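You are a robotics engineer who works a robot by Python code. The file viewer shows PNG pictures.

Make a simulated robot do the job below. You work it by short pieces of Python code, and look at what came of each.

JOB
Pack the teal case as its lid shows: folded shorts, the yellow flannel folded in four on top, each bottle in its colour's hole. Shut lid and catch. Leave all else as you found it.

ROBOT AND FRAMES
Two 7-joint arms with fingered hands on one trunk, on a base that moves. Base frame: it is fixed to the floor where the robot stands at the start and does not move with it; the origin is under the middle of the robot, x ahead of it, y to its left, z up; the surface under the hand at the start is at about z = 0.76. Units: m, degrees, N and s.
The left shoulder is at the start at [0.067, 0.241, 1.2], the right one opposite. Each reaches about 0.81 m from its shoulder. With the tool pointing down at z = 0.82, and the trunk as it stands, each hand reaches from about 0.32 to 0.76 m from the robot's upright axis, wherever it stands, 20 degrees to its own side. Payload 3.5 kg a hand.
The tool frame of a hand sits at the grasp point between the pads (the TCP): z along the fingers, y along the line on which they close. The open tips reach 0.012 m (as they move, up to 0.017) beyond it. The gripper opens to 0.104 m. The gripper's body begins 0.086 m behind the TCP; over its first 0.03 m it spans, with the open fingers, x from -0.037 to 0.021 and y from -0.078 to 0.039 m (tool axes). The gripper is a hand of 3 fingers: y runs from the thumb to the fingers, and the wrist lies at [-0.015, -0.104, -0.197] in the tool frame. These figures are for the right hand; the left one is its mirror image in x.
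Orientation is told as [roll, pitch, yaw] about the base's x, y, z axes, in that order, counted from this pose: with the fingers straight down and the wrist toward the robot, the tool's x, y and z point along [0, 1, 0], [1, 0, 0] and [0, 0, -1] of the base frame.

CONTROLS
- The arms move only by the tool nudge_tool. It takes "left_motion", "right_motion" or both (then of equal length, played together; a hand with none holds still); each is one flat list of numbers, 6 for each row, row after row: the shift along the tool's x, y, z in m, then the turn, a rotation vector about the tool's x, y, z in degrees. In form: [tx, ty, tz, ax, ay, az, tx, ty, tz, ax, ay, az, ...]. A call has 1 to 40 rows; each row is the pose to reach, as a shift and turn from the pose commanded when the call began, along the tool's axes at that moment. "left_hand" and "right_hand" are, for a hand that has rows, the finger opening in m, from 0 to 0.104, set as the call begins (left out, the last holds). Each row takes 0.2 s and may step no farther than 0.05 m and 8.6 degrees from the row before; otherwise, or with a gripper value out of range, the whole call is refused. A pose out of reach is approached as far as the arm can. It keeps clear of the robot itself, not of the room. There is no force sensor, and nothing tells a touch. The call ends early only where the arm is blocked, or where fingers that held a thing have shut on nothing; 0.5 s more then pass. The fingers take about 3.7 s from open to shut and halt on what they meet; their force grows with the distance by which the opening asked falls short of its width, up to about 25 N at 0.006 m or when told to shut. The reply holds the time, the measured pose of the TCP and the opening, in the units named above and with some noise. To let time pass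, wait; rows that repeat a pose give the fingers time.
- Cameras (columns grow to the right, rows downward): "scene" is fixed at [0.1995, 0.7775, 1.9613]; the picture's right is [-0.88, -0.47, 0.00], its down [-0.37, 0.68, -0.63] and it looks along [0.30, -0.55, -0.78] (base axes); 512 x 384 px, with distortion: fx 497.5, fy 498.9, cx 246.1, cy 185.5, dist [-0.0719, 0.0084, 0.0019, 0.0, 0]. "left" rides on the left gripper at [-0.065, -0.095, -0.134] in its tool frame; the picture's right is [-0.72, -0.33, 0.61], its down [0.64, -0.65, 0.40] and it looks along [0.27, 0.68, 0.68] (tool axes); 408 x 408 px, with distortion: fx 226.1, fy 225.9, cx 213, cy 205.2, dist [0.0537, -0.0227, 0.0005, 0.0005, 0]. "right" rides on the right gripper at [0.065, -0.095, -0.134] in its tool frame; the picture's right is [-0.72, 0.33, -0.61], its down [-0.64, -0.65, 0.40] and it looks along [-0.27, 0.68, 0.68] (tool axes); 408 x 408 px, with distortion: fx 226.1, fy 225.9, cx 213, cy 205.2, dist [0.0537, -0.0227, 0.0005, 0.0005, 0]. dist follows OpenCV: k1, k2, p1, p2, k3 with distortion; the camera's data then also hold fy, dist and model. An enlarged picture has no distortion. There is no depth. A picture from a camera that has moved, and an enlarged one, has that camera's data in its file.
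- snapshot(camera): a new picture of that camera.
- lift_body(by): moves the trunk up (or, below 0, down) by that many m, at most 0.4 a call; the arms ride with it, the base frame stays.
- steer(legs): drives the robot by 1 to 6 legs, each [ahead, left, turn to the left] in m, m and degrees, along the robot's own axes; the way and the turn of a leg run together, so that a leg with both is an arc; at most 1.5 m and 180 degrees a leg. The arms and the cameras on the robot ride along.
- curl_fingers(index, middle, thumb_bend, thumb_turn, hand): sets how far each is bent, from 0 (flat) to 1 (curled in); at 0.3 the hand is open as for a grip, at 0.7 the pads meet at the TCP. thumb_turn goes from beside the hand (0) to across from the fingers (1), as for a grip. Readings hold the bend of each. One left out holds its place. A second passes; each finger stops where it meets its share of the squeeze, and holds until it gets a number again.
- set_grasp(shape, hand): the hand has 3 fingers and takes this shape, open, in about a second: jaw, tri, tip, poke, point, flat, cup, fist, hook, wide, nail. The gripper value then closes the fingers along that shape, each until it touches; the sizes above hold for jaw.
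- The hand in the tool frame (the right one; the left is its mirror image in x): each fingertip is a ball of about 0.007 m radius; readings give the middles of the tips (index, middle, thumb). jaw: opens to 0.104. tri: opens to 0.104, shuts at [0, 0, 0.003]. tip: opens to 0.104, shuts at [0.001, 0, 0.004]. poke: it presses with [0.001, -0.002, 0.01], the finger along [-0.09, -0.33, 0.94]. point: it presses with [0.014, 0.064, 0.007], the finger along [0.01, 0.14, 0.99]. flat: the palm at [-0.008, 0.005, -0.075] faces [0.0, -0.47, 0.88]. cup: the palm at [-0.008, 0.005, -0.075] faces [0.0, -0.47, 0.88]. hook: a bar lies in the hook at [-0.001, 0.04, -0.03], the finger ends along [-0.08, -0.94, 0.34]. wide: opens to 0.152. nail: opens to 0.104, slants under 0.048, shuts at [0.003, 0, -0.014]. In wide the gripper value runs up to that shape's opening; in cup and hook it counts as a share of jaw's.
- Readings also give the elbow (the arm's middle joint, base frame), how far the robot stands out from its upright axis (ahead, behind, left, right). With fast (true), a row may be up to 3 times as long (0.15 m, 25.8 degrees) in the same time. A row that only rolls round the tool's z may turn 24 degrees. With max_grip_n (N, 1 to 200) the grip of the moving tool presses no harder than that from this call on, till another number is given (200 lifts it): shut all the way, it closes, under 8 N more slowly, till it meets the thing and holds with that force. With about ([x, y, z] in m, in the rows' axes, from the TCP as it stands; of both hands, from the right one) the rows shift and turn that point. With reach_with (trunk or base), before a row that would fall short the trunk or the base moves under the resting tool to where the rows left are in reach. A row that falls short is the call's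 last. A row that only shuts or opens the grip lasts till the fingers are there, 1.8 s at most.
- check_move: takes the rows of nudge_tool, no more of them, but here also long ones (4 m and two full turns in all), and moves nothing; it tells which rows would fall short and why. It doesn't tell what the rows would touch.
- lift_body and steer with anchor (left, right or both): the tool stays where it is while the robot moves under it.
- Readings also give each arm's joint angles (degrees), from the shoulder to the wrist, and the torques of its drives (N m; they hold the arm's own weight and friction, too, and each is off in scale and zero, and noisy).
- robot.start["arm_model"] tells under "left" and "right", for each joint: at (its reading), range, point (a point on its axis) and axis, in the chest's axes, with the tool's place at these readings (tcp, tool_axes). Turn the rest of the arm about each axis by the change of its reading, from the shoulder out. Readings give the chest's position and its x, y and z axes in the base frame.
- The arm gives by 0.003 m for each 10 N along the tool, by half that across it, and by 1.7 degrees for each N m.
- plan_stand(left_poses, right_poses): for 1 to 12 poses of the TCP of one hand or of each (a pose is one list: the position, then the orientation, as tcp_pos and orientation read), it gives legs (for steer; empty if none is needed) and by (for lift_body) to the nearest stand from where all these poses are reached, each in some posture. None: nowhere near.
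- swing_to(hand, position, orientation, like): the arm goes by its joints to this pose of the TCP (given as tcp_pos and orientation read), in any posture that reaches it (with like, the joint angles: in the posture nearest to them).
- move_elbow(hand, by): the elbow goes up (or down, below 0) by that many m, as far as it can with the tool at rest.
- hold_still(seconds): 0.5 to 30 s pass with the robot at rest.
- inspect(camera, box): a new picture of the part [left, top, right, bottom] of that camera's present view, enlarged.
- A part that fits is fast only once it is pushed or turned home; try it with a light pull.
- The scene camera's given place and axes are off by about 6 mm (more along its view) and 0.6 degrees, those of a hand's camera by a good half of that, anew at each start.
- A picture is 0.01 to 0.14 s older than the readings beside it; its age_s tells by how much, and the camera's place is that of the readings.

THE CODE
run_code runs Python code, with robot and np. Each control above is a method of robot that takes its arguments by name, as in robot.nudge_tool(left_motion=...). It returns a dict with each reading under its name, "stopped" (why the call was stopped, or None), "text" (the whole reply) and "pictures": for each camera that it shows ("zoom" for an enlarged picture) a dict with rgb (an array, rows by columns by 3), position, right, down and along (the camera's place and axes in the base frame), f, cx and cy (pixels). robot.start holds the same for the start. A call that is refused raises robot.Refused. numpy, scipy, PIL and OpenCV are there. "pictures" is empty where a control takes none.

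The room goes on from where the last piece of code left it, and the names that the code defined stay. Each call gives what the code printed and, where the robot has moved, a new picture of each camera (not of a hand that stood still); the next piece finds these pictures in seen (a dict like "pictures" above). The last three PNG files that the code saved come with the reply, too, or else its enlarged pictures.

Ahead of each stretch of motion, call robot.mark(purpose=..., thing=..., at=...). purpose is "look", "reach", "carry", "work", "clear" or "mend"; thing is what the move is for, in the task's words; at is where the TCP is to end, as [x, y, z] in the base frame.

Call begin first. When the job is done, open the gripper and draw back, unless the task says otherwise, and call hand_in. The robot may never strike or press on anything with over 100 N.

Request:
begin()

```text
The code runs in /workdir/runs/start0.
clock: 0.0
left_tcp_pos: [0.5025, 0.2744, 0.9627]
left_orientation: [0.0, 0.0, 0.0]
left_finger_gap: 0.1037
left_shape: jaw
left_bend: [0.3, 0.3, 0.3, 0.97]
left_fingertips: [[-0.0052, 0.0581, 0.0032], [0.0113, 0.0589, 0.0041], [-0.0001, -0.0587, 0.0019]]
left_joint angles: [33.6, 27.0, -7.9, 120.7, 25.3, -103.5, 20.2]
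left_joint torques: [13.55, 4.99, 1.62, 4.37, -0.15, 0.33, -0.05]
left_elbow: [0.211, 0.374, 0.97]
right_tcp_pos: [0.3805, -0.1514, 0.9149]
right_orientation: [0.0, 0.0, 0.1]
right_finger_gap: 0.1036
right_shape: jaw
right_bend: [0.3, 0.3, 0.3, 0.97]
right_fingertips: [[0.006, 0.0588, 0.0028], [-0.0114, 0.0588, 0.0043], [-0.0003, -0.0591, 0.0022]]
right_joint angles: [20.8, 22.3, -33.0, 143.2, 4.5, -111.3, 40.5]
right_joint torques: [8.86, 1.4, 3.09, 2.41, -0.55, 0.48, 0.07]
right_elbow: [0.156, -0.34, 0.928]
trunk travel left (down, up): [-0.297, 0.457]
robot x, y, heading: [0.0008, -0.0001, 0.0]
stands out: [0.58, 0.24, 0.44, 0.41]
chest position: [0.0468, 0.0, 1.2026]
chest axes: [[0.9915, 0.0, -0.1301], [0.0, 1.0, 0.0], [0.1301, 0.0, 0.9915]]
at 0 s; pictures: scene, right, left
```

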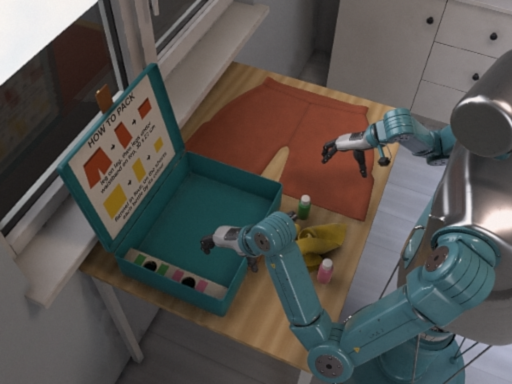

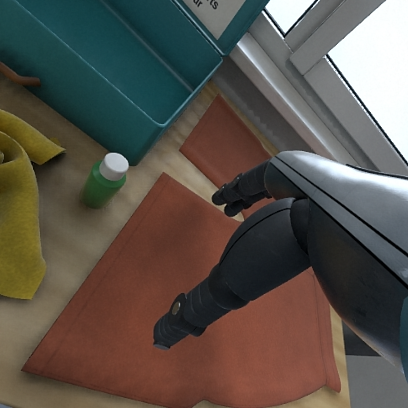

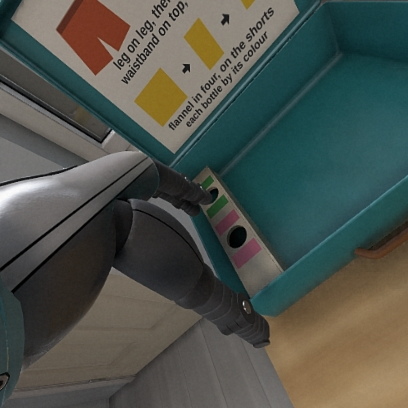

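```python
import numpy as np, cv2
from PIL import Image
print(robot.start.keys())
for k,v in robot.start['pictures'].items():
    print(k, {a:(b if a!='rgb' else b.shape) for a,b in v.items()})
print(robot.start['arm_model'])
z1=robot.inspect(camera='scene', box=[50,55,210,255])
z2=robot.inspect(camera='scene', box=[170,50,410,230])
z3=robot.inspect(camera='scene', box=[240,175,380,305])
print(z1['text'])
print({a:(b if a!='rgb' else b.shape) for a,b in z1['pictures']['zoom'].items()})
```

```text
dict_keys(['stopped', 'text', 'clock', 'left_tcp_pos', 'left_orientation', 'left_finger_gap', 'left_shape', 'left_bend', 'left_fingertips', 'left_joint angles', 'left_joint torques', 'left_elbow', 'right_tcp_pos', 'right_orientation', 'right_finger_gap', 'right_shape', 'right_bend', 'right_fingertips', 'right_joint angles', 'right_joint torques', 'right_elbow', 'trunk travel left (down, up)', 'robot x, y, heading', 'stands out', 'chest position', 'chest axes', 'pictures', 'arm_model'])
scene {'position': array([0.1995, 0.7775, 1.9613]), 'right': array([-0.8807, -0.4736,  0.    ]), 'down': array([-0.368 ,  0.6843, -0.6295]), 'along': array([ 0.2981, -0.5544, -0.777 ]), 'f': 497.5, 'cx': 246.1, 'cy': 185.5, 'fy': 498.9, 'dist': array([-0.0719,  0.0084,  0.0019,  0.    ,  0.    ]), 'model': 'radial', 'age_s': 0.046, 'rgb': (384, 512, 3)}
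right {'position': array([ 0.2854, -0.0866,  1.0491]), 'right': array([ 0.3271, -0.7191,  0.613 ]), 'down': array([-0.6512, -0.6416, -0.405 ]), 'along': array([ 0.6847, -0.2667, -0.6782]), 'f': 226.1, 'cx': 213.0, 'cy': 205.2, 'fy': 225.9, 'dist': array([ 0.0537, -0.0227,  0.0005,  0.0005,  0.    ]), 'model': 'radial', 'age_s': 0.039, 'rgb': (408, 408, 3)}
left {'position': array([0.4079, 0.2096, 1.0969]), 'right': array([-0.3265, -0.7189, -0.6137]), 'down': array([-0.6525,  0.6411, -0.4039]), 'along': array([ 0.6839,  0.2685, -0.6784]), 'f': 226.1, 'cx': 213.0, 'cy': 205.2, 'fy': 225.9, 'dist': array([ 0.0537, -0.0227,  0.0005,  0.0005,  0.    ]), 'model': 'radial', 'age_s': 0.024, 'rgb': (408, 408, 3)}
{'left': {'at': [33.57, 26.98, -7.87, 120.69, 25.34, -103.5, 20.23], 'range': [[-66.0, 170.0], [-23.0, 147.0], [-147.0, 147.0], [2.0, 144.0], [-164.0, 164.0], [-115.0, 115.0], [-172.0, 172.0]], 'point': [[0.02, 0.1735, 0.0], [0.02, 0.2405, 0.0], [0.0646, 0.2816, -0.0672], [0.1933, 0.3738, -0.2097], [0.2616, 0.3533, -0.149], [0.3539, 0.2896, 0.0035], [0.3924, 0.2895, -0.0358]], 'axis': [[0.0, -1.0, 0.0], [0.8332, 0.0, 0.553], [-0.4928, -0.4536, 0.7425], [0.1345, -0.8828, -0.4501], [-0.4877, 0.3364, -0.8056], [-0.2476, -0.9382, -0.2419], [-0.7001, 0.0007, 0.714]], 'slides': [False, False, False, False, False, False, False], 'tcp': [0.483, 0.2743, -0.1786], 'tool_axes': [[0.0008, 1.0, -0.0002], [0.9916, -0.0008, 0.1294], [0.1294, -0.0003, -0.9916]]}, 'right': {'at': [20.85, 22.25, -32.99, 143.17, 4.52, -111.31, 40.47], 'range': [[-66.0, 170.0], [-23.0, 147.0], [-147.0, 147.0], [2.0, 144.0], [-164.0, 164.0], [-115.0, 115.0], [-172.0, 172.0]], 'point': [[0.02, -0.1735, 0.0], [0.02, -0.2405, 0.0], [0.0498, -0.2748, -0.0783], [0.144, -0.3402, -0.2578], [0.1916, -0.2813, -0.203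], [0.239, -0.1667, -0.0599], [0.2776, -0.1666, -0.0992]], 'axis': [[0.0, -1.0, 0.0], [-0.9345, 0.0, -0.3559], [0.3294, -0.3787, -0.8649], [0.3959, -0.7763, 0.4906], [0.2503, 0.6052, 0.7557], [0.4642, -0.76, 0.4549], [0.7006, 0.0009, -0.7136]], 'slides': [False, False, False, False, False, False, False], 'tcp': [0.3682, -0.1514, -0.2419], 'tool_axes': [[-0.0014, 1.0, -0.0002], [0.9915, 0.0014, 0.1301], [0.1301, 0.0, -0.9915]]}}
1.89 times; it has an f, cx and cy of its own
{'position': array([0.1995, 0.7775, 1.9613]), 'right': array([-0.8807, -0.4736,  0.    ]), 'down': array([-0.368 ,  0.6843, -0.6295]), 'along': array([ 0.2981, -0.5544, -0.777 ]), 'f': 942.6, 'cx': 479.1, 'cy': 251.3, 'age_s': 0.046, 'rgb': (384, 512, 3)}
at 0 s; pictures: 002_zoom.png, 003_zoom.png, 004_zoom.png
```

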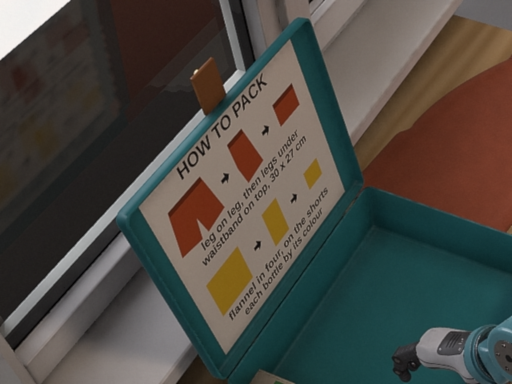

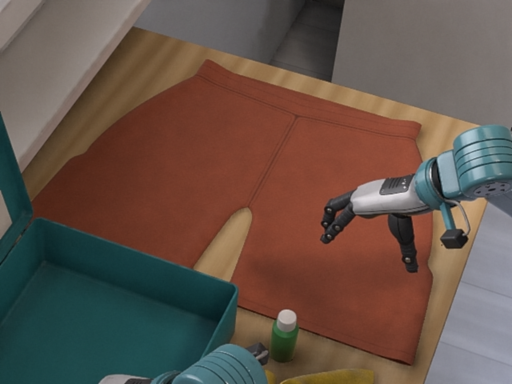

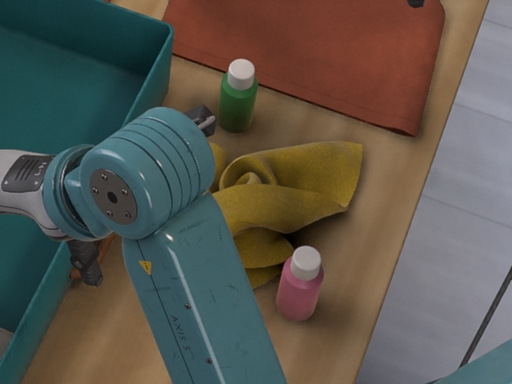

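```python
S0=robot.start['pictures']
a=robot.inspect(camera='scene', box=[75,90,185,200])
b=robot.inspect(camera='scene', box=[80,70,130,120])
c=robot.inspect(camera='scene', box=[100,225,250,325])
```

```text
at 0 s; pictures: 005_zoom.png, 006_zoom.png, 007_zoom.png
```

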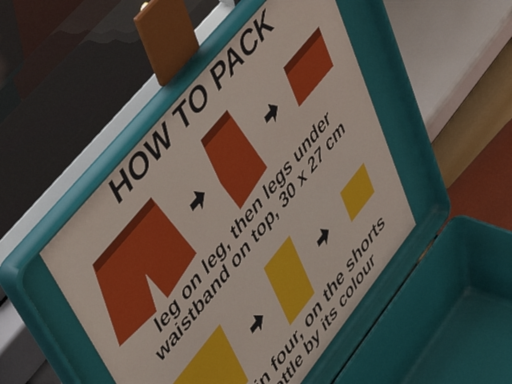

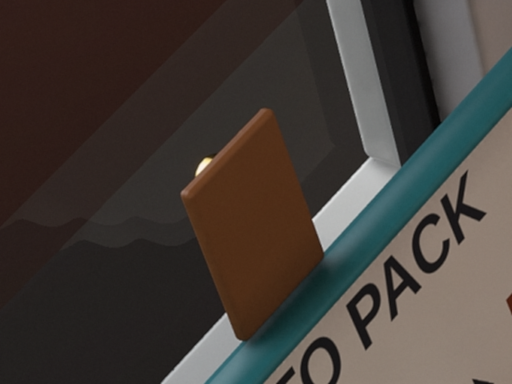

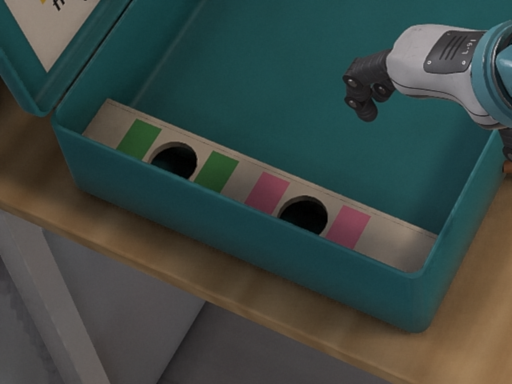

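```python
a=robot.inspect(camera='left', box=[30,0,290,170])
b=robot.inspect(camera='left', box=[180,150,408,330])
c=robot.inspect(camera='right', box=[0,40,200,310])
```

```text
at 0 s; pictures: 008_zoom.png, 009_zoom.png, 010_zoom.png
```

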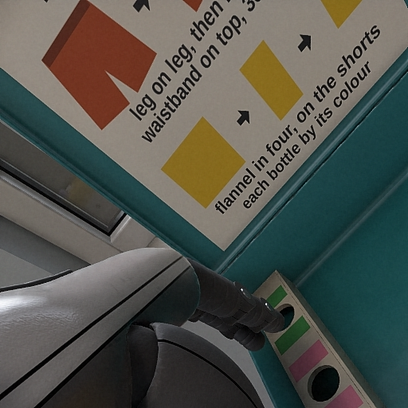

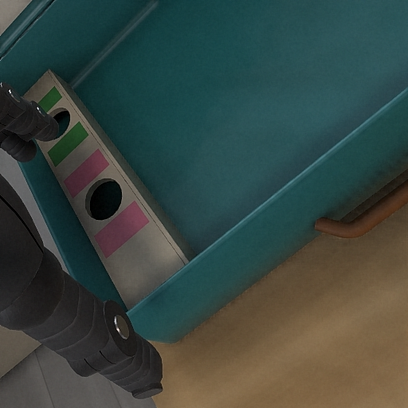

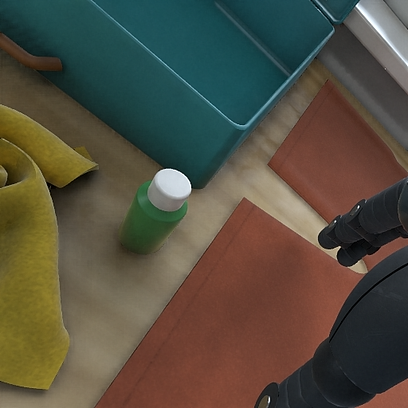

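```python
from PIL import ImageDraw
from scipy.spatial.transform import Rotation as Rot
def K(p):
    return np.array([[p['f'],0,p['cx']],[0,p.get('fy',p['f']),p['cy']],[0,0,1.]])
def D(p):
    return np.array(p.get('dist',np.zeros(5)),float)
def Rm(p):
    M=np.array([p['right'],p['down'],p['along']],float)
    u,s,vt=np.linalg.svd(M); return u@vt
def ray(p,uv):
    n=cv2.undistortPoints(np.array([[uv]],float),K(p),D(p))[0,0]
    d=Rm(p).T@np.array([n[0],n[1],1.]); return np.array(p['position'],float),d/np.linalg.norm(d)
def onz(p,uv,z):
    o,d=ray(p,uv); return o+d*(z-o[2])/d[2]
def proj(p,X):
    X=np.atleast_2d(np.array(X,float))
    c=(X-np.array(p['position']))@Rm(p).T
    x=c[:,0]/c[:,2]; y=c[:,1]/c[:,2]
    k1,k2,p1,p2,k3=D(p); r2=x*x+y*y
    r2c=np.minimum(r2,2.5)
    f=1+k1*r2c+k2*r2c**2+k3*r2c**3
    xd=x*f+2*p1*x*y+p2*(r2+2*x*x); yd=y*f+p1*(r2+2*y*y)+2*p2*x*y
    u=p['f']*xd+p['cx']; v=p.get('fy',p['f'])*yd+p['cy']
    u[c[:,2]<=0]=-1e4
    return np.stack([u,v],1)
def tri(obs):
    A=np.zeros((3,3));b=np.zeros(3)
    for p,uv in obs:
        o,d=ray(p,uv); M=np.eye(3)-np.outer(d,d); A+=M; b+=M@o
    X=np.linalg.solve(A,b)
    res=[np.linalg.norm(np.cross(X-ray(p,uv)[0],ray(p,uv)[1])) for p,uv in obs]
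    return X,np.round(res,4)
def ortho(p,z,xr=(0.2,1.0),yr=(-0.6,0.6),res=0.00125,grid=0.05,name=None,gain=1.0):
    # picture: up=+x, left=+y
    H=int((xr[1]-xr[0])/res); W=int((yr[1]-yr[0])/res)
    xs=xr[1]-np.arange(H)*res; ys=yr[1]-np.arange(W)*res
    XX,YY=np.meshgrid(xs,ys,indexing='ij')
    uv=proj(p,np.stack([XX.ravel(),YY.ravel(),np.full(XX.size,z)],1)).reshape(H,W,2).astype(np.float32)
    im=cv2.remap(p['rgb'],uv[...,0],uv[...,1],cv2.INTER_CUBIC)
    im=np.clip(im.astype(float)*gain,0,255).astype(np.uint8)
    I=Image.fromarray(im).convert('RGBA'); ov=Image.new('RGBA',I.size,(0,0,0,0)); d=ImageDraw.Draw(ov)
    if grid:
        for x in np.arange(np.ceil(xr[0]/grid)*grid,xr[1]+1e-9,grid):
            r=(xr[1]-x)/res; d.line([(0,r),(W,r)],fill=(255,255,255,60)); d.text((2,r-11),f'{x:.2f}',fill=(255,255,0,255))
        for y in np.arange(np.ceil(yr[0]/grid)*grid,yr[1]+1e-9,grid):
            c=(yr[1]-y)/res; d.line([(c,0),(c,H)],fill=(255,255,255,60)); d.text((c+2,2),f'{y:.2f}',fill=(255,255,0,255))
    I=Image.alpha_composite(I,ov).convert('RGB')
    if name: I.save(name)
    return I
def up(p,name,s=2.5,box=None,gain=1.0):
    im=p['rgb']
    im=np.clip(im.astype(float)*gain,0,255).astype(np.uint8)
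    I=Image.fromarray(im)
    if box: I=I.crop(box)
    I=I.resize((int(I.width*s),int(I.height*s)),Image.BICUBIC); I.save(name)
zs=robot.inspect(camera='scene', box=[60,40,420,384])['pictures']['zoom']
ortho(S0['scene'],0.76,name='o1.png',gain=1.3)
ortho(S0['right'],0.76,name='o2.png',gain=1.3)
ortho(S0['left'],0.76,name='o3.png',gain=1.3)
```

```text
at 0 s; pictures: o1.png, o2.png, o3.png
```

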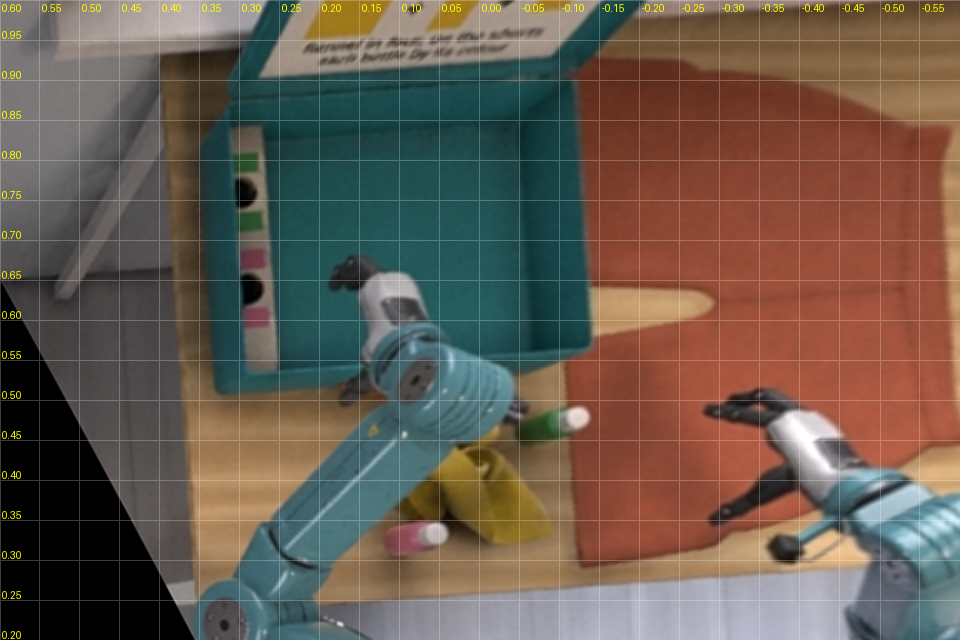

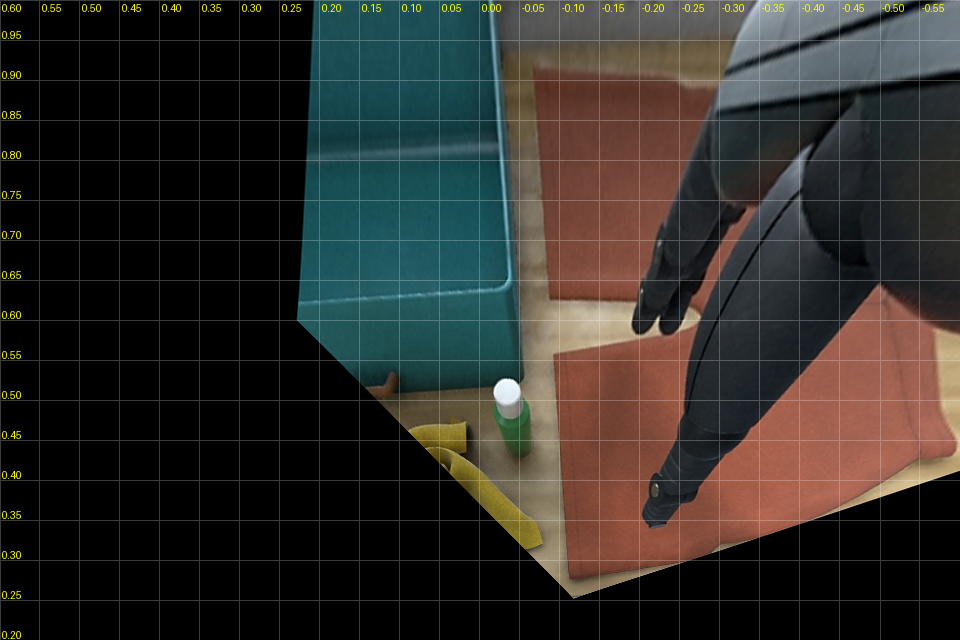

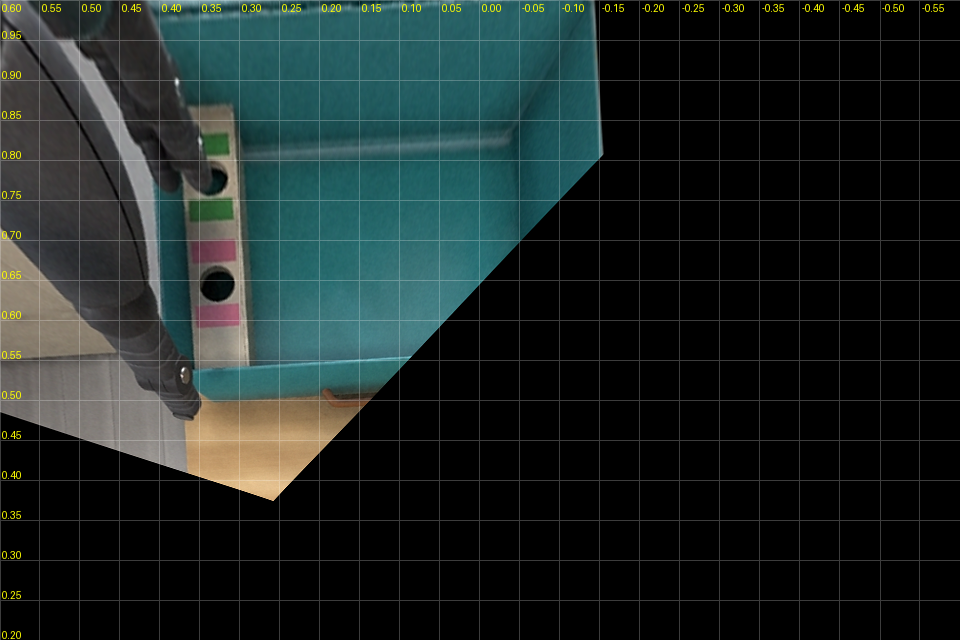

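```python
import time
def mosaic(cam,box,tile=(128,96),scale=4.0):
    """undistorted, enlarged picture of a box of the camera's view, from tiles"""
    tiles=[]
    l,t,r,b=box
    nx=int(np.ceil((r-l)/(tile[0]*0.85))); ny=int(np.ceil((b-t)/(tile[1]*0.85)))
    for x in (np.linspace(l,r-tile[0],nx) if nx>1 else [l]):
        for y in (np.linspace(t,b-tile[1],ny) if ny>1 else [t]):
            tiles.append(robot.inspect(camera=cam,box=[int(x),int(y),int(x+tile[0]),int(y+tile[1])])['pictures']['zoom'])
    f0=497.5 if cam=='scene' else 226.1
    f=f0*scale
    ext=np.array([[(-p['cx'])/p['f'],(-p['cy'])/p['f'],(p['rgb'].shape[1]-p['cx'])/p['f'],(p['rgb'].shape[0]-p['cy'])/p['f']] for p in tiles])
    x0,y0=ext[:,0].min(),ext[:,1].min(); x1,y1=ext[:,2].max(),ext[:,3].max()
    W=int((x1-x0)*f);H=int((y1-y0)*f)
    U,V=np.meshgrid(np.arange(W),np.arange(H))
    acc=np.zeros((H,W,3));ww=np.zeros((H,W))
    for p in tiles:
        u=((U/f+x0)*p['f']+p['cx']).astype(np.float32); v=((V/f+y0)*p['f']+p['cy']).astype(np.float32)
        h,w=p['rgb'].shape[:2]
        wt=np.clip(np.minimum(np.minimum(u,w-1-u),np.minimum(v,h-1-v)),0,30)
        acc+=cv2.remap(p['rgb'],u,v,cv2.INTER_CUBIC)*wt[...,None]; ww+=wt
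    im=(acc/np.maximum(ww,1e-6)[...,None]).astype(np.uint8)
    q={k:tiles[0][k] for k in ('position','right','down','along')}
    q.update(f=f,cx=-x0*f,cy=-y0*f,rgb=im)
    return q
t0=time.time()
M0=mosaic('scene',[50,50,420,384])
print(time.time()-t0,M0['rgb'].shape)
up(M0,'m0.png',1,gain=1.3)
t0=time.time()
MR0=mosaic('right',[0,0,408,408],tile=(150,150),scale=2.6)
up(MR0,'mr0.png',1,gain=1.2)
ML0=mosaic('left',[0,0,408,408],tile=(150,150),scale=2.6)
up(ML0,'ml0.png',1,gain=1.2)
print(time.time()-t0)
```

```text
5.915184020996094 (1359, 1512, 3)
9.308988809585571
at 0 s; pictures: m0.png, mr0.png, ml0.png
```

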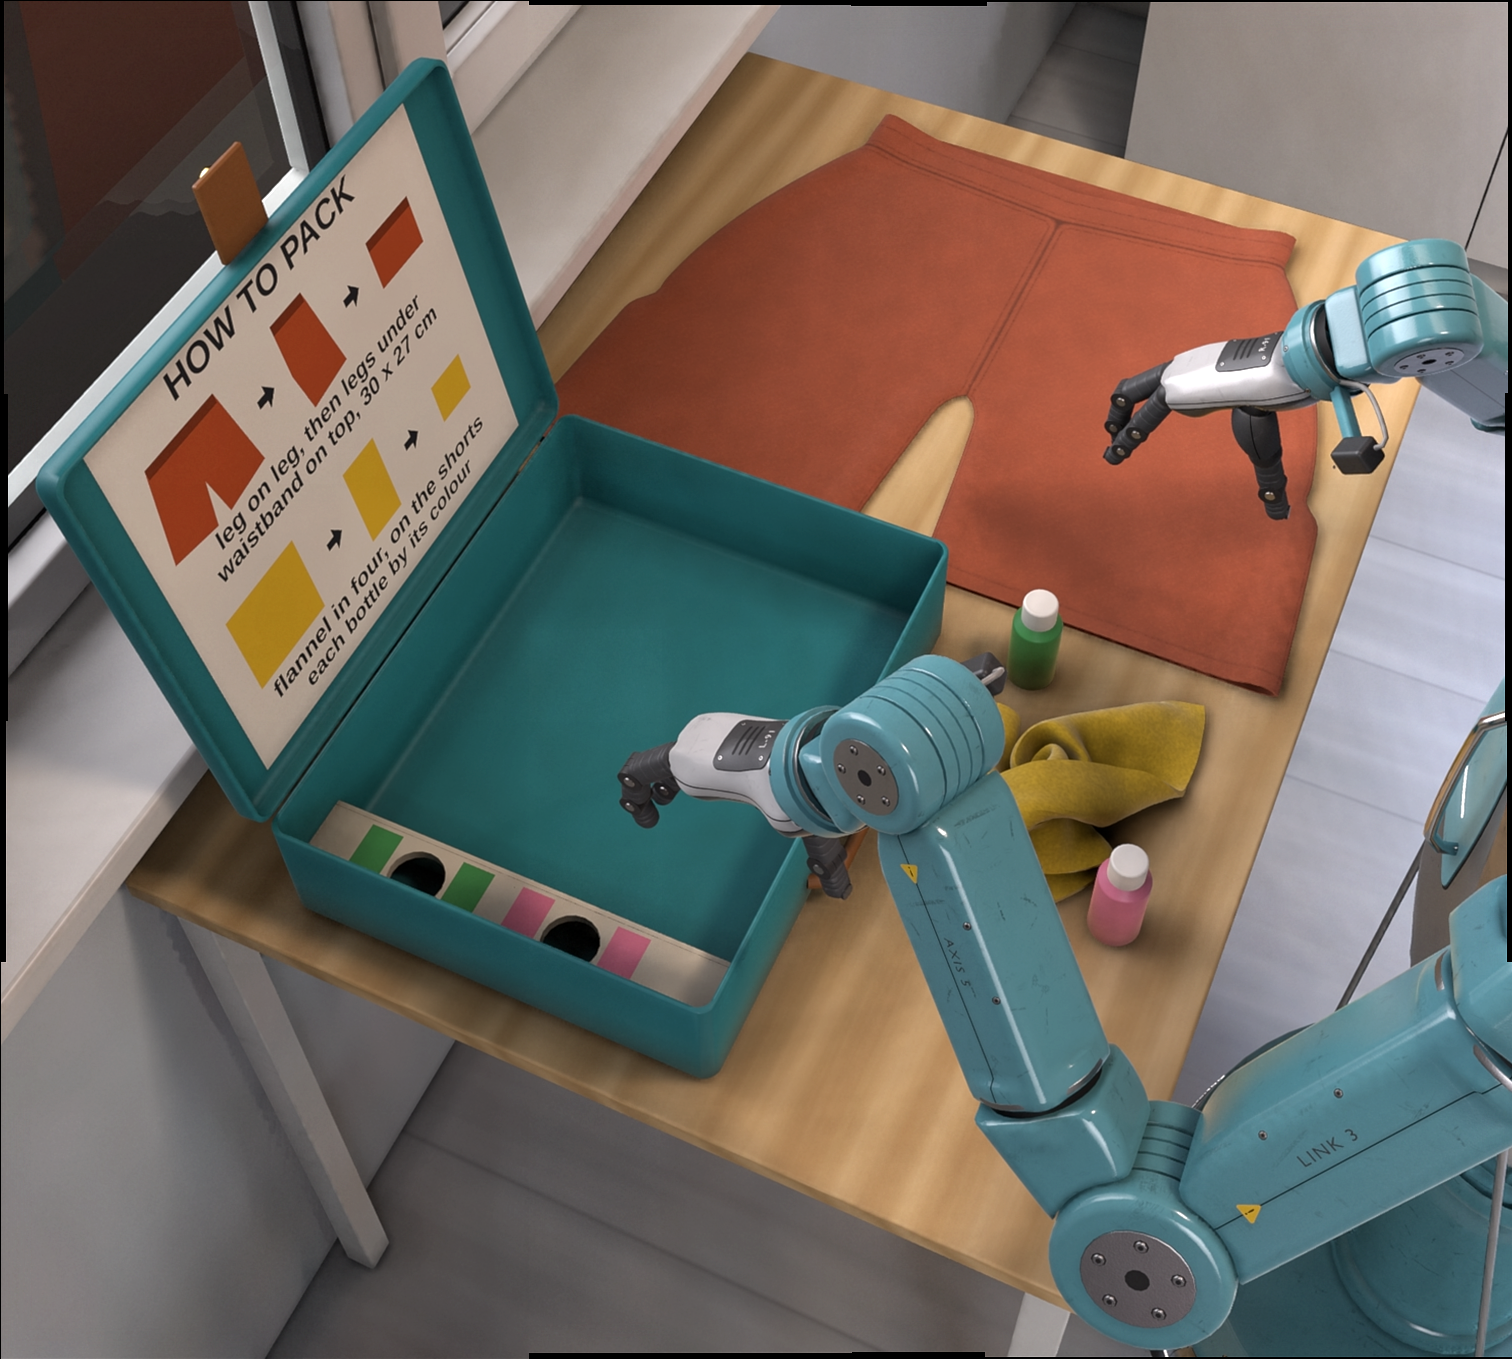

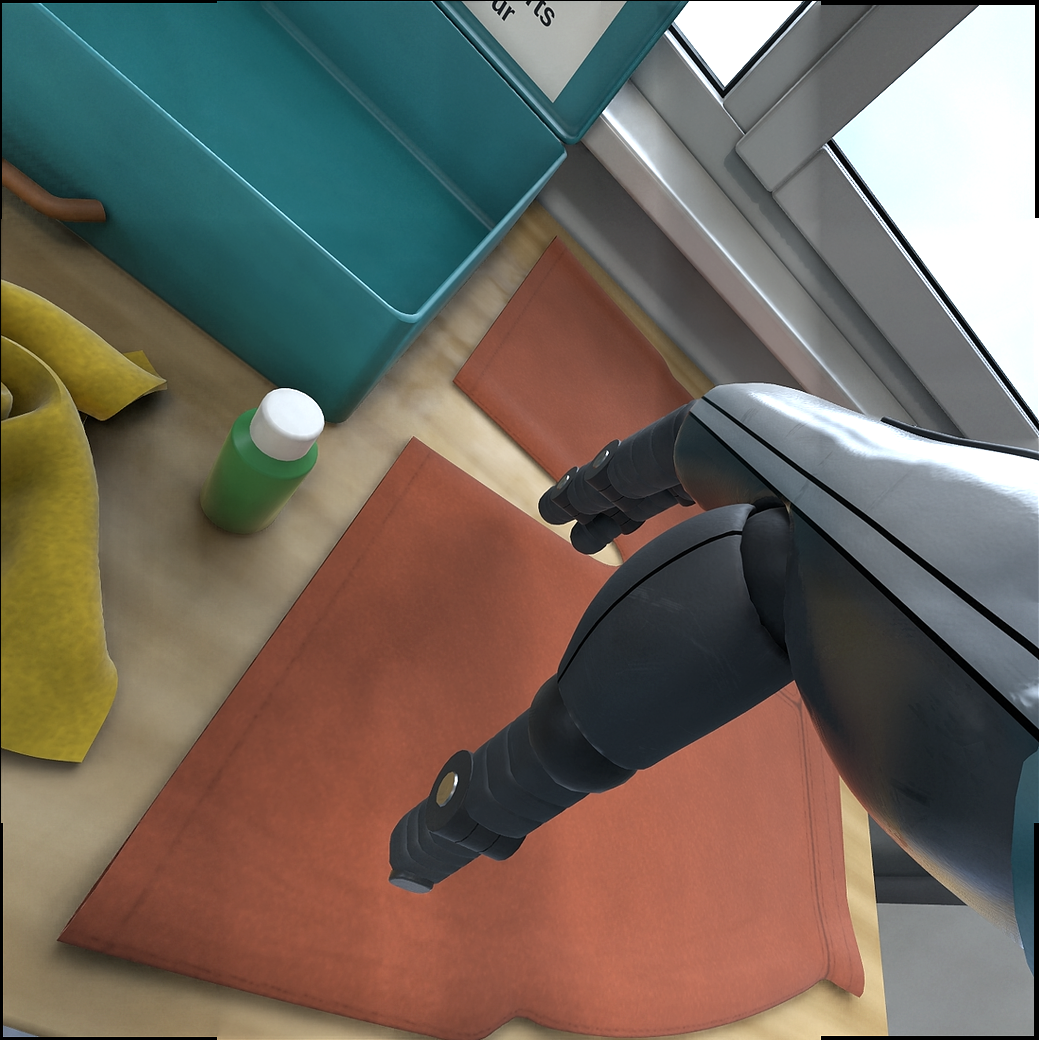

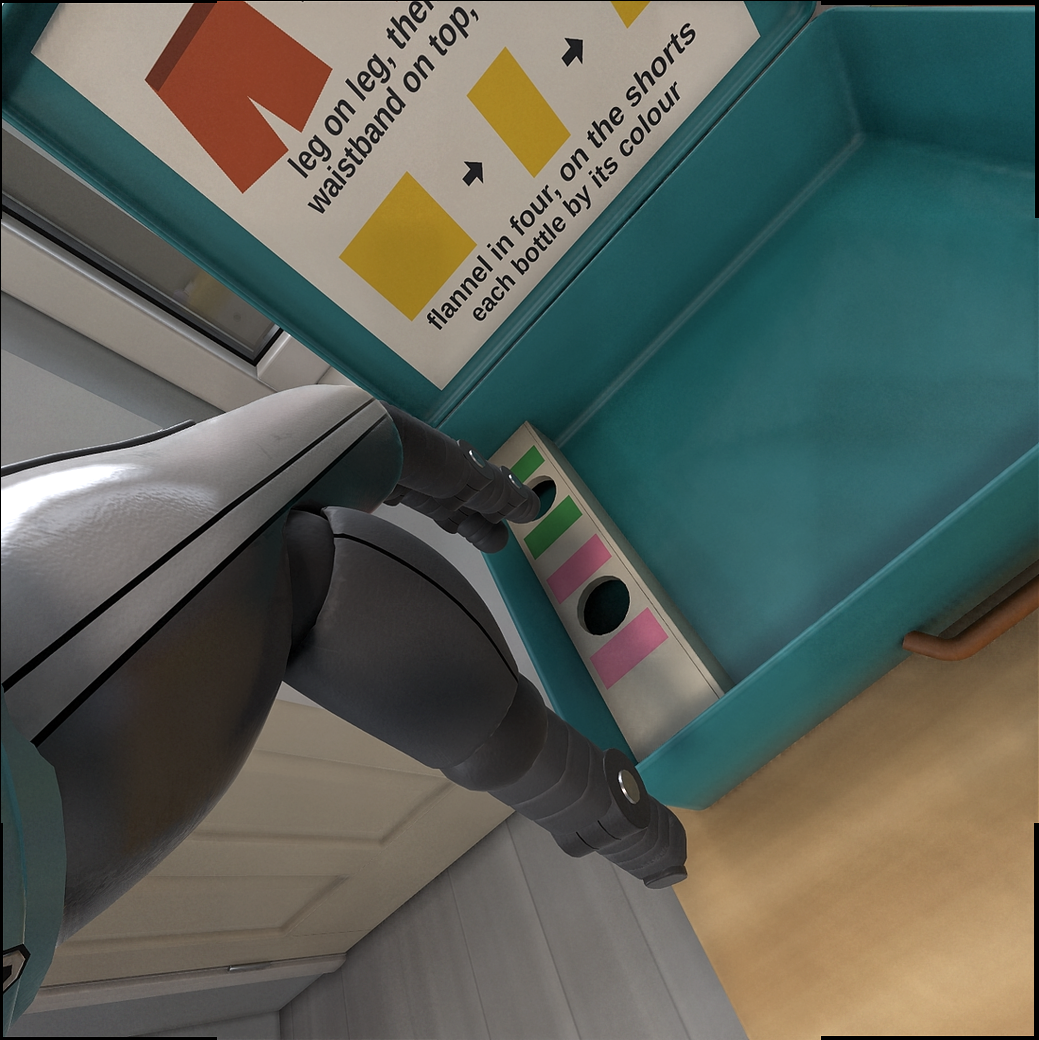

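```python
from scipy.optimize import least_squares
R0=np.array([[0,1,0],[1,0,0],[0,0,-1.]]).T   # columns: tool axes at zero orientation
def Rtool(rpy): return Rot.from_euler('xyz',rpy,degrees=True).as_matrix()@R0
def rpy_of(R): return Rot.from_matrix(R@R0.T).as_euler('xyz',degrees=True)
CAL={'scene':np.zeros(6),'left':np.zeros(6),'right':np.zeros(6)}
def cal(p,cam,c=None):
    c=CAL[cam] if c is None else c
    R=Rm(p); q=dict(p)
    q['position']=np.array(p['position'])+R.T@c[:3]
    R2=Rot.from_rotvec(c[3:]).as_matrix()@R
    q['right'],q['down'],q['along']=R2
    return q
OBS={
 'hemN':[('scene',M0,(1277,696)),('right',MR0,(58,940))],
 'waistN':[('scene',M0,(1296,236)),('right',MR0,(862,995))],
 'gcap':[('scene',M0,(1041,603)),('right',MR0,(293,413))],
 'shBR':[('scene',M0,(519,424)),('right',MR0,(553,101)),('left',ML0,(760,35))],
 'shBL':[('scene',M0,(268,769)),('left',ML0,(442,390))],
 'shTL':[('scene',M0,(85,458)),('left',ML0,(32,53))],
 'y1':[('scene',M0,(292,541)),('left',ML0,(407,171))],
 'y2':[('scene',M0,(324,605)),('left',ML0,(476,244))],
 'y3':[('scene',M0,(263,688)),('left',ML0,(413,321))],
 'y4':[('scene',M0,(226,625)),('left',ML0,(340,257))],
 'p1':[('scene',M0,(649,938)),('left',ML0,(667,638))],
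 'p2':[('scene',M0,(617,927)),('left',ML0,(646,607))],
 'p3':[('scene',M0,(555,902)),('left',ML0,(611,557))],
 'p4':[('scene',M0,(525,888)),('left',ML0,(594,534))],
 'g1':[('scene',M0,(494,874)),('left',ML0,(581,514))],
 'g2':[('scene',M0,(466,862)),('left',ML0,(567,495))],
 'g3':[('scene',M0,(404,836)),('left',ML0,(543,461))],
 'g4':[('scene',M0,(377,824)),('left',ML0,(533,446))],
 'trayfar':[('scene',M0,(339,801)),('left',ML0,(527,421))],
 'flc':[('scene',M0,(1203,705)),('right',MR0,(81,762))],
 'seam':[('scene',M0,(1058,224)),('right',MR0,(800,703))],
}
def tipw(r,hand):
    R=Rtool(r[hand+'_orientation']); return np.array(r[hand+'_tcp_pos'])+np.array(r[hand+'_fingertips'])@R.T
print(proj(M0,tipw(robot.start,'right')),proj(M0,tipw(robot.start,'left')))
print(proj(MR0,tipw(robot.start,'right')),proj(ML0,tipw(robot.start,'left')))
for k,o in OBS.items(): print(k,*tri([(p,uv) for c,p,uv in o]))
```

```text
[[1123.71414877  467.0765503 ]
 [1132.84582303  452.22667173]
 [1286.95150943  521.25298746]] [[670.58051763 806.84838407]
 [655.02871412 828.50000107]
 [843.10027325 896.05026747]]
[[565.46915595 504.35392249]
 [595.91732512 536.31342198]
 [432.90474429 845.51787644]] [[518.87076596 507.45970206]
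 [488.43237538 535.81758264]
 [652.66151271 843.54890393]]
hemN [ 0.28225292 -0.10925889  0.78149857] [0.0052 0.0052]
waistN [ 0.44852972 -0.64141422  0.73134584] [0.002 0.002]
gcap [ 0.45090166 -0.05150702  0.84583221] [0.0068 0.0068]
shBR [ 0.85640591 -0.0031866   0.86801841] [0.007  0.0067 0.0031]
shBL [0.83600793 0.32484685 0.8673251 ] [0.0035 0.0035]
shTL [0.88248354 0.32943763 1.15395433] [0.001 0.001]
y1 [0.86436386 0.22710102 0.98121846] [0.0023 0.0023]
y2 [0.85425695 0.22625725 0.91833207] [0.0031 0.0031]
y3 [0.84754271 0.29876093 0.91809454] [0.0035 0.0035]
y4 [0.85850627 0.3001554  0.98127075] [0.0026 0.0026]
p1 [0.57159515 0.28659769 0.8092231 ] [0.0052 0.0052]
p2 [0.59584189 0.28843033 0.80681375] [0.0041 0.0041]
p3 [0.64214559 0.29161178 0.80494731] [0.0039 0.0039]
p4 [0.66461933 0.29307122 0.80682051] [0.0038 0.0038]
g1 [0.68845784 0.29399956 0.80540358] [0.0044 0.0044]
g2 [0.70980437 0.29559846 0.80687072] [0.0039 0.0039]
g3 [0.75792808 0.29879344 0.80561805] [0.0043 0.0043]
g4 [0.77942477 0.29981677 0.80597634] [0.0041 0.0041]
trayfar [0.81577881 0.29509799 0.80098621] [0.0039 0.0039]
flc [ 0.32574695 -0.07902813  0.77584908] [0.0064 0.0064]
seam [ 0.64190601 -0.52987253  0.74847119] [0.0025 0.0025]
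at 0 s; pictures: none, as the robot has not moved
```

```python
tr=tipw(robot.start,'right'); tl=tipw(robot.start,'left')
KNOWN=[('right',MR0,(556,507),tr[0],3),('right',MR0,(589,535),tr[1],3),('left',ML0,(521,506),tl[0],3),('left',ML0,(490,535),tl[1],3),
       ('scene',M0,(1113,454),tr[0],5),('scene',M0,(1276,510),tr[2],5),('scene',M0,(645,816),tl[1],5),('scene',M0,(838,886),tl[2],5)]
PLANE={'hemN':(0.008,0.004),'waistN':(0.012,0.006),'seam':(0.006,0.003)}
def BA(verbose=True):
    names=list(OBS); X0=np.array([tri([(cal(p,c),uv) for c,p,uv in OBS[k]])[0] for k in names])
    cams=['scene','left','right']
    def f(v):
        C={c:v[6*i:6*i+6] for i,c in enumerate(cams)}; zt=v[18]; X=v[19:].reshape(-1,3); r=[]
        r+=list(C['scene']/np.array([.005,.005,.009,.008,.008,.008]))
        for c in cams[1:]: r+=list(C[c]/np.array([.003,.003,.004,.005,.005,.005]))
        r.append((zt-0.76)/0.01)
        cache={}
        def cp(p,c):
            if id(p) not in cache: cache[id(p)]=cal(p,c,C[c])
            return cache[id(p)]
        for k,x in zip(names,X):
            for c,p,uv in OBS[k]: r+=list((proj(cp(p,c),x)[0]-uv)/2.0)
            if k in PLANE: r.append((x[2]-zt-PLANE[k][0])/PLANE[k][1])
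        for c,p,uv,x,s in KNOWN: r+=list((proj(cp(p,c),x)[0]-uv)/s)
        return np.array(r)
    v0=np.concatenate([CAL[c] for c in cams]+[[0.76],X0.ravel()])
    s=least_squares(f,v0,loss='soft_l1')
    for i,c in enumerate(cams): CAL[c]=s.x[6*i:6*i+6]
    P=dict(zip(names,s.x[19:].reshape(-1,3)))
    if verbose:
        for c in cams: print(c,np.round(CAL[c][:3]*1000,1),np.round(np.degrees(CAL[c][3:]),2))
        print('table',s.x[18],'cost',s.cost)
        for k in names: print(k,np.round(P[k],4),[np.round(proj(cal(p,c),P[k])[0]-uv,1) for c,p,uv in OBS[k]])
    return P,s.x[18]
P,ZT=BA()
ortho(cal(M0,'scene'),ZT+0.005,xr=(0.2,1.05),yr=(-0.75,0.45),res=0.001,name='o1.png',gain=1.3)
```

```text
scene [ 1.4 -1.  -1.2] [ 0.37 -0.2  -0.08]
left [-0.9  0.5 -0. ] [-0.01 -0.08  0.08]
right [ 2.5 -0.6  0.7] [ 0.06 -0.14 -0.13]
table 0.7584747339625366 cost 4.011787802559216
hemN [ 0.2785 -0.1132  0.7657] [array([ 0.3, -0.2]), array([-0.1, -0.1])]
waistN [ 0.4302 -0.5856  0.7677] [array([-0.5,  0.6]), array([0.7, 0.1])]
gcap [ 0.4469 -0.0509  0.8452] [array([-0., -0.]), array([-0.,  0.])]
shBR [ 0.8499 -0.0024  0.8694] [array([-0.2,  0.7]), array([ 0.4, -0.1]), array([ 0.2, -0.2])]
shBL [0.8283 0.3262 0.8685] [array([0. , 0.1]), array([-0. , -0.1])]
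shTL [0.8751 0.33   1.1524] [array([ 0.2, -0.9]), array([-0.2,  0.8])]
y1 [0.8545 0.2294 0.9824] [array([-0.,  0.]), array([ 0., -0.])]
y2 [0.8442 0.2288 0.9205] [array([-0.1,  0.4]), array([ 0.1, -0.4])]
y3 [0.8392 0.3002 0.9192] [array([-0. ,  0.6]), array([ 0. , -0.7])]
y4 [0.8501 0.3014 0.9817] [array([ 0., -0.]), array([-0.,  0.])]
p1 [0.5677 0.2884 0.807 ] [array([0.8, 1. ]), array([-0.3, -1. ])]
p2 [0.5916 0.2902 0.8056] [array([-0.3, -0.5]), array([0.1, 0.5])]
p3 [0.637  0.2934 0.8049] [array([-0.3, -0.6]), array([0.2, 0.7])]
p4 [0.6591 0.2949 0.8073] [array([-0.3, -0.8]), array([0.2, 0.9])]
g1 [0.6826 0.2958 0.8062] [array([0.1, 0.2]), array([-0. , -0.2])]
g2 [0.7035 0.2974 0.8079] [array([-0.1, -0.4]), array([0.1, 0.5])]
g3 [0.751  0.3005 0.8071] [array([0.1, 0.3]), array([-0. , -0.4])]
g4 [0.7722 0.3015 0.8076] [array([0. , 0.1]), array([-0. , -0.2])]
trayfar [0.8079 0.2969 0.8029] [array([-0., -0.]), array([0. , 0.1])]
flc [ 0.323  -0.0804  0.7652] [array([0.5, 0.3]), array([ 0.1, -0.2])]
seam [ 0.6225 -0.505   0.7655] [array([-0.1, -0.7]), array([-1. ,  0.3])]
at 0 s; pictures: o1.png
```

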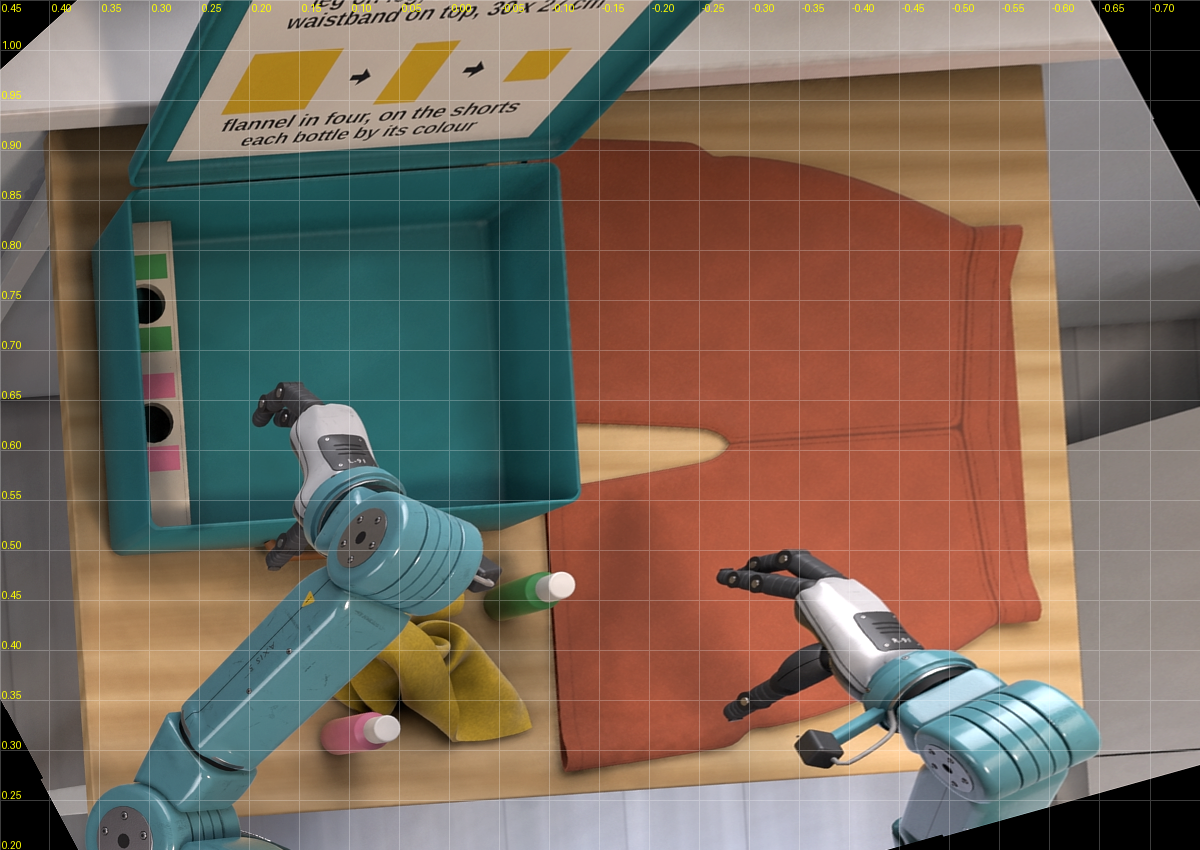

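```python
cM0=cal(M0,'scene'); cR0=cal(MR0,'right'); cL0=cal(ML0,'left')
np.set_printoptions(precision=4,suppress=True)
print('rim FR',tri([(cM0,(945,545)),(cR0,(412,319))]))
print('rim BR',tri([(cM0,(568,417)),(cR0,(564,152)),(cL0,(822,12))]))
print('rim FL',tri([(cM0,(712,1010)),(cL0,(641,768))]))
print('rim BL',tri([(cM0,(275,826)),(cL0,(437,428))]))
def line2(p1,a1,b1,p2,a2,b2):
    o1,d1=ray(p1,a1); _,e1=ray(p1,b1); n1=np.cross(d1,e1)
    o2,d2=ray(p2,a2); _,e2=ray(p2,b2); n2=np.cross(d2,e2)
    return [o1+d*((o2-o1)@n2)/(d@n2) for d in (d1,e1)]
print('sill top edge',line2(cM0,(540,303),(770,12),cR0,(607,115),(880,415)))
print('sill low edge',line2(cM0,(538,328),(750,52),cR0,(582,141),(800,385)))
print('front rim',line2(cM0,(722,995),(800,840),cL0,(660,750),(1030,450)))
print('front rim',line2(cM0,(722,995),(935,580),cR0,(30,10),(390,305)))
for n,uv in dict(farhem_out=(556,237),farhem_in=(454,382),nearhem_in=(414,437),nearhem_out=(58,940),casebotFR=(335,421),gbase=(240,505)).items(): print(n,onz(cR0,uv,ZT+(0.005 if 'hem' in n else 0)))
for n,uv in dict(waistfar=(889,115),waistnear=(1296,236),crotch=(966,395),farhip=(640,296),wb_far=(868,143),wb_near=(1285,268)).items(): print(n,onz(cM0,uv,ZT+0.007))
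print('floor BR',tri([(cM0,(583,499)),(cL0,(862,136))]))
print('floor FR?',onz(cM0,(910,618),ZT+0.005))
print('pink hole',onz(cL0,(604,605),0.8065),onz(cM0,(570,940),0.8065),'green',onz(cM0,(416,875),0.8065))
print('pink cap',onz(cM0,(1130,859),0.845),'green cap',P['gcap'])
print('lid corners', line2(cM0,(85,458),(402,104),cL0,(32,53),(442,390))[0])
```

```text
rim FR (array([ 0.5252, -0.0559,  0.8596]), array([0.0004, 0.0004]))
rim BR (array([ 0.8298, -0.0348,  0.8572]), array([0.001 , 0.0013, 0.002 ]))
rim FL (array([0.5029, 0.3236, 0.8364]), array([0.0028, 0.0028]))
rim BL (array([0.8074, 0.3508, 0.8568]), array([0.0034, 0.0034]))
sill top edge [array([ 0.8965, -0.1064,  0.8835]), array([ 0.9073, -0.4962,  0.8969])]
sill low edge [array([ 0.9049, -0.1101,  0.8492]), array([ 0.9266, -0.4931,  0.8493])]
front rim [array([0.4869, 0.3321, 0.8835]), array([0.4973, 0.2153, 0.8782])]
front rim [array([0.4968, 0.317 , 0.8468]), array([ 0.5169, -0.0222,  0.8617])]
farhem_out [ 0.9115 -0.0723  0.7635]
farhem_in [ 0.6264 -0.0913  0.7635]
nearhem_in [ 0.5586 -0.0951  0.7635]
nearhem_out [ 0.2784 -0.1135  0.7635]
casebotFR [ 0.5302 -0.0541  0.7585]
gbase [ 0.4478 -0.0521  0.7585]
waistfar [ 0.8213 -0.5677  0.7655]
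waistnear [ 0.4306 -0.5891  0.7655]
crotch [ 0.6058 -0.2777  0.7655]
farhip [ 0.9019 -0.2508  0.7655]
wb_far [ 0.8205 -0.5227  0.7655]
wb_near [ 0.4254 -0.5456  0.7655]
floor BR (array([ 0.8231, -0.0325,  0.7669]), array([0.0005, 0.0005]))
floor FR? [ 0.5462 -0.052   0.7635]
pink hole [0.611  0.3123 0.8065] [0.6127 0.313  0.8065] green [0.7274 0.3206 0.8065]
pink cap [0.3135 0.1107 0.845 ] green cap [ 0.4469 -0.0509  0.8452]
lid corners [0.8759 0.3298 1.1511]
at 0 s; pictures: none, as the robot has not moved
```

```python
Mb=mosaic('scene',[280,150,512,384],scale=3.5)
up(Mb,'mb.png',1,gain=1.4)
def pose(p,o): return list(map(float,p))+list(map(float,o))
for pitch in (0,-20,-35):
    L=[pose((0.89,-0.12,0.772),(0,pitch,3)),pose((0.6,-0.14,1.0),(0,pitch,3)),pose((0.30,-0.155,0.79),(0,pitch,3))]
    R=[pose((0.81,-0.55,0.772),(0,pitch,3)),pose((0.62,-0.56,0.92),(0,pitch,3)),pose((0.44,-0.575,0.79),(0,pitch,3))]
    print(pitch,Rtool((0,pitch,3))[:,2])
    for sel in ([0],[0,1],[2],[0,1,2]):
        r=robot.plan_stand(left_poses=[L[i] for i in sel],right_poses=[R[i] for i in sel])
        print(sel,r['text'] if r else r)
```

```text
0 [ 0.  0. -1.]
[0] legs: [[0.525, -0.825, 0.0], [0.0, 0.0, 30.0]]
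by: -0.2
[0, 1] legs: None
by: None
[2] legs: [[-0.075, -0.15, 0.0]]
by: 0.0
[0, 1, 2] legs: None
by: None
-20 [ 0.3416  0.0179 -0.9397]
[0] legs: [[0.675, -0.75, 0.0], [0.0, 0.0, -30.0]]
by: -0.2
[0, 1] legs: None
by: None
[2] legs: [[-0.075, -0.15, 0.0]]
by: 0.0
[0, 1, 2] legs: None
by: None
-35 [ 0.5728  0.03   -0.8192]
[0] legs: [[0.15, -0.3, 0.0], [0.0, 0.0, -30.0]]
by: -0.1
[0, 1] legs: None
by: None
[2] legs: [[-0.075, -0.15, 0.0]]
by: 0.0
[0, 1, 2] legs: None
by: None
at 0 s; pictures: scene, mb.png
```

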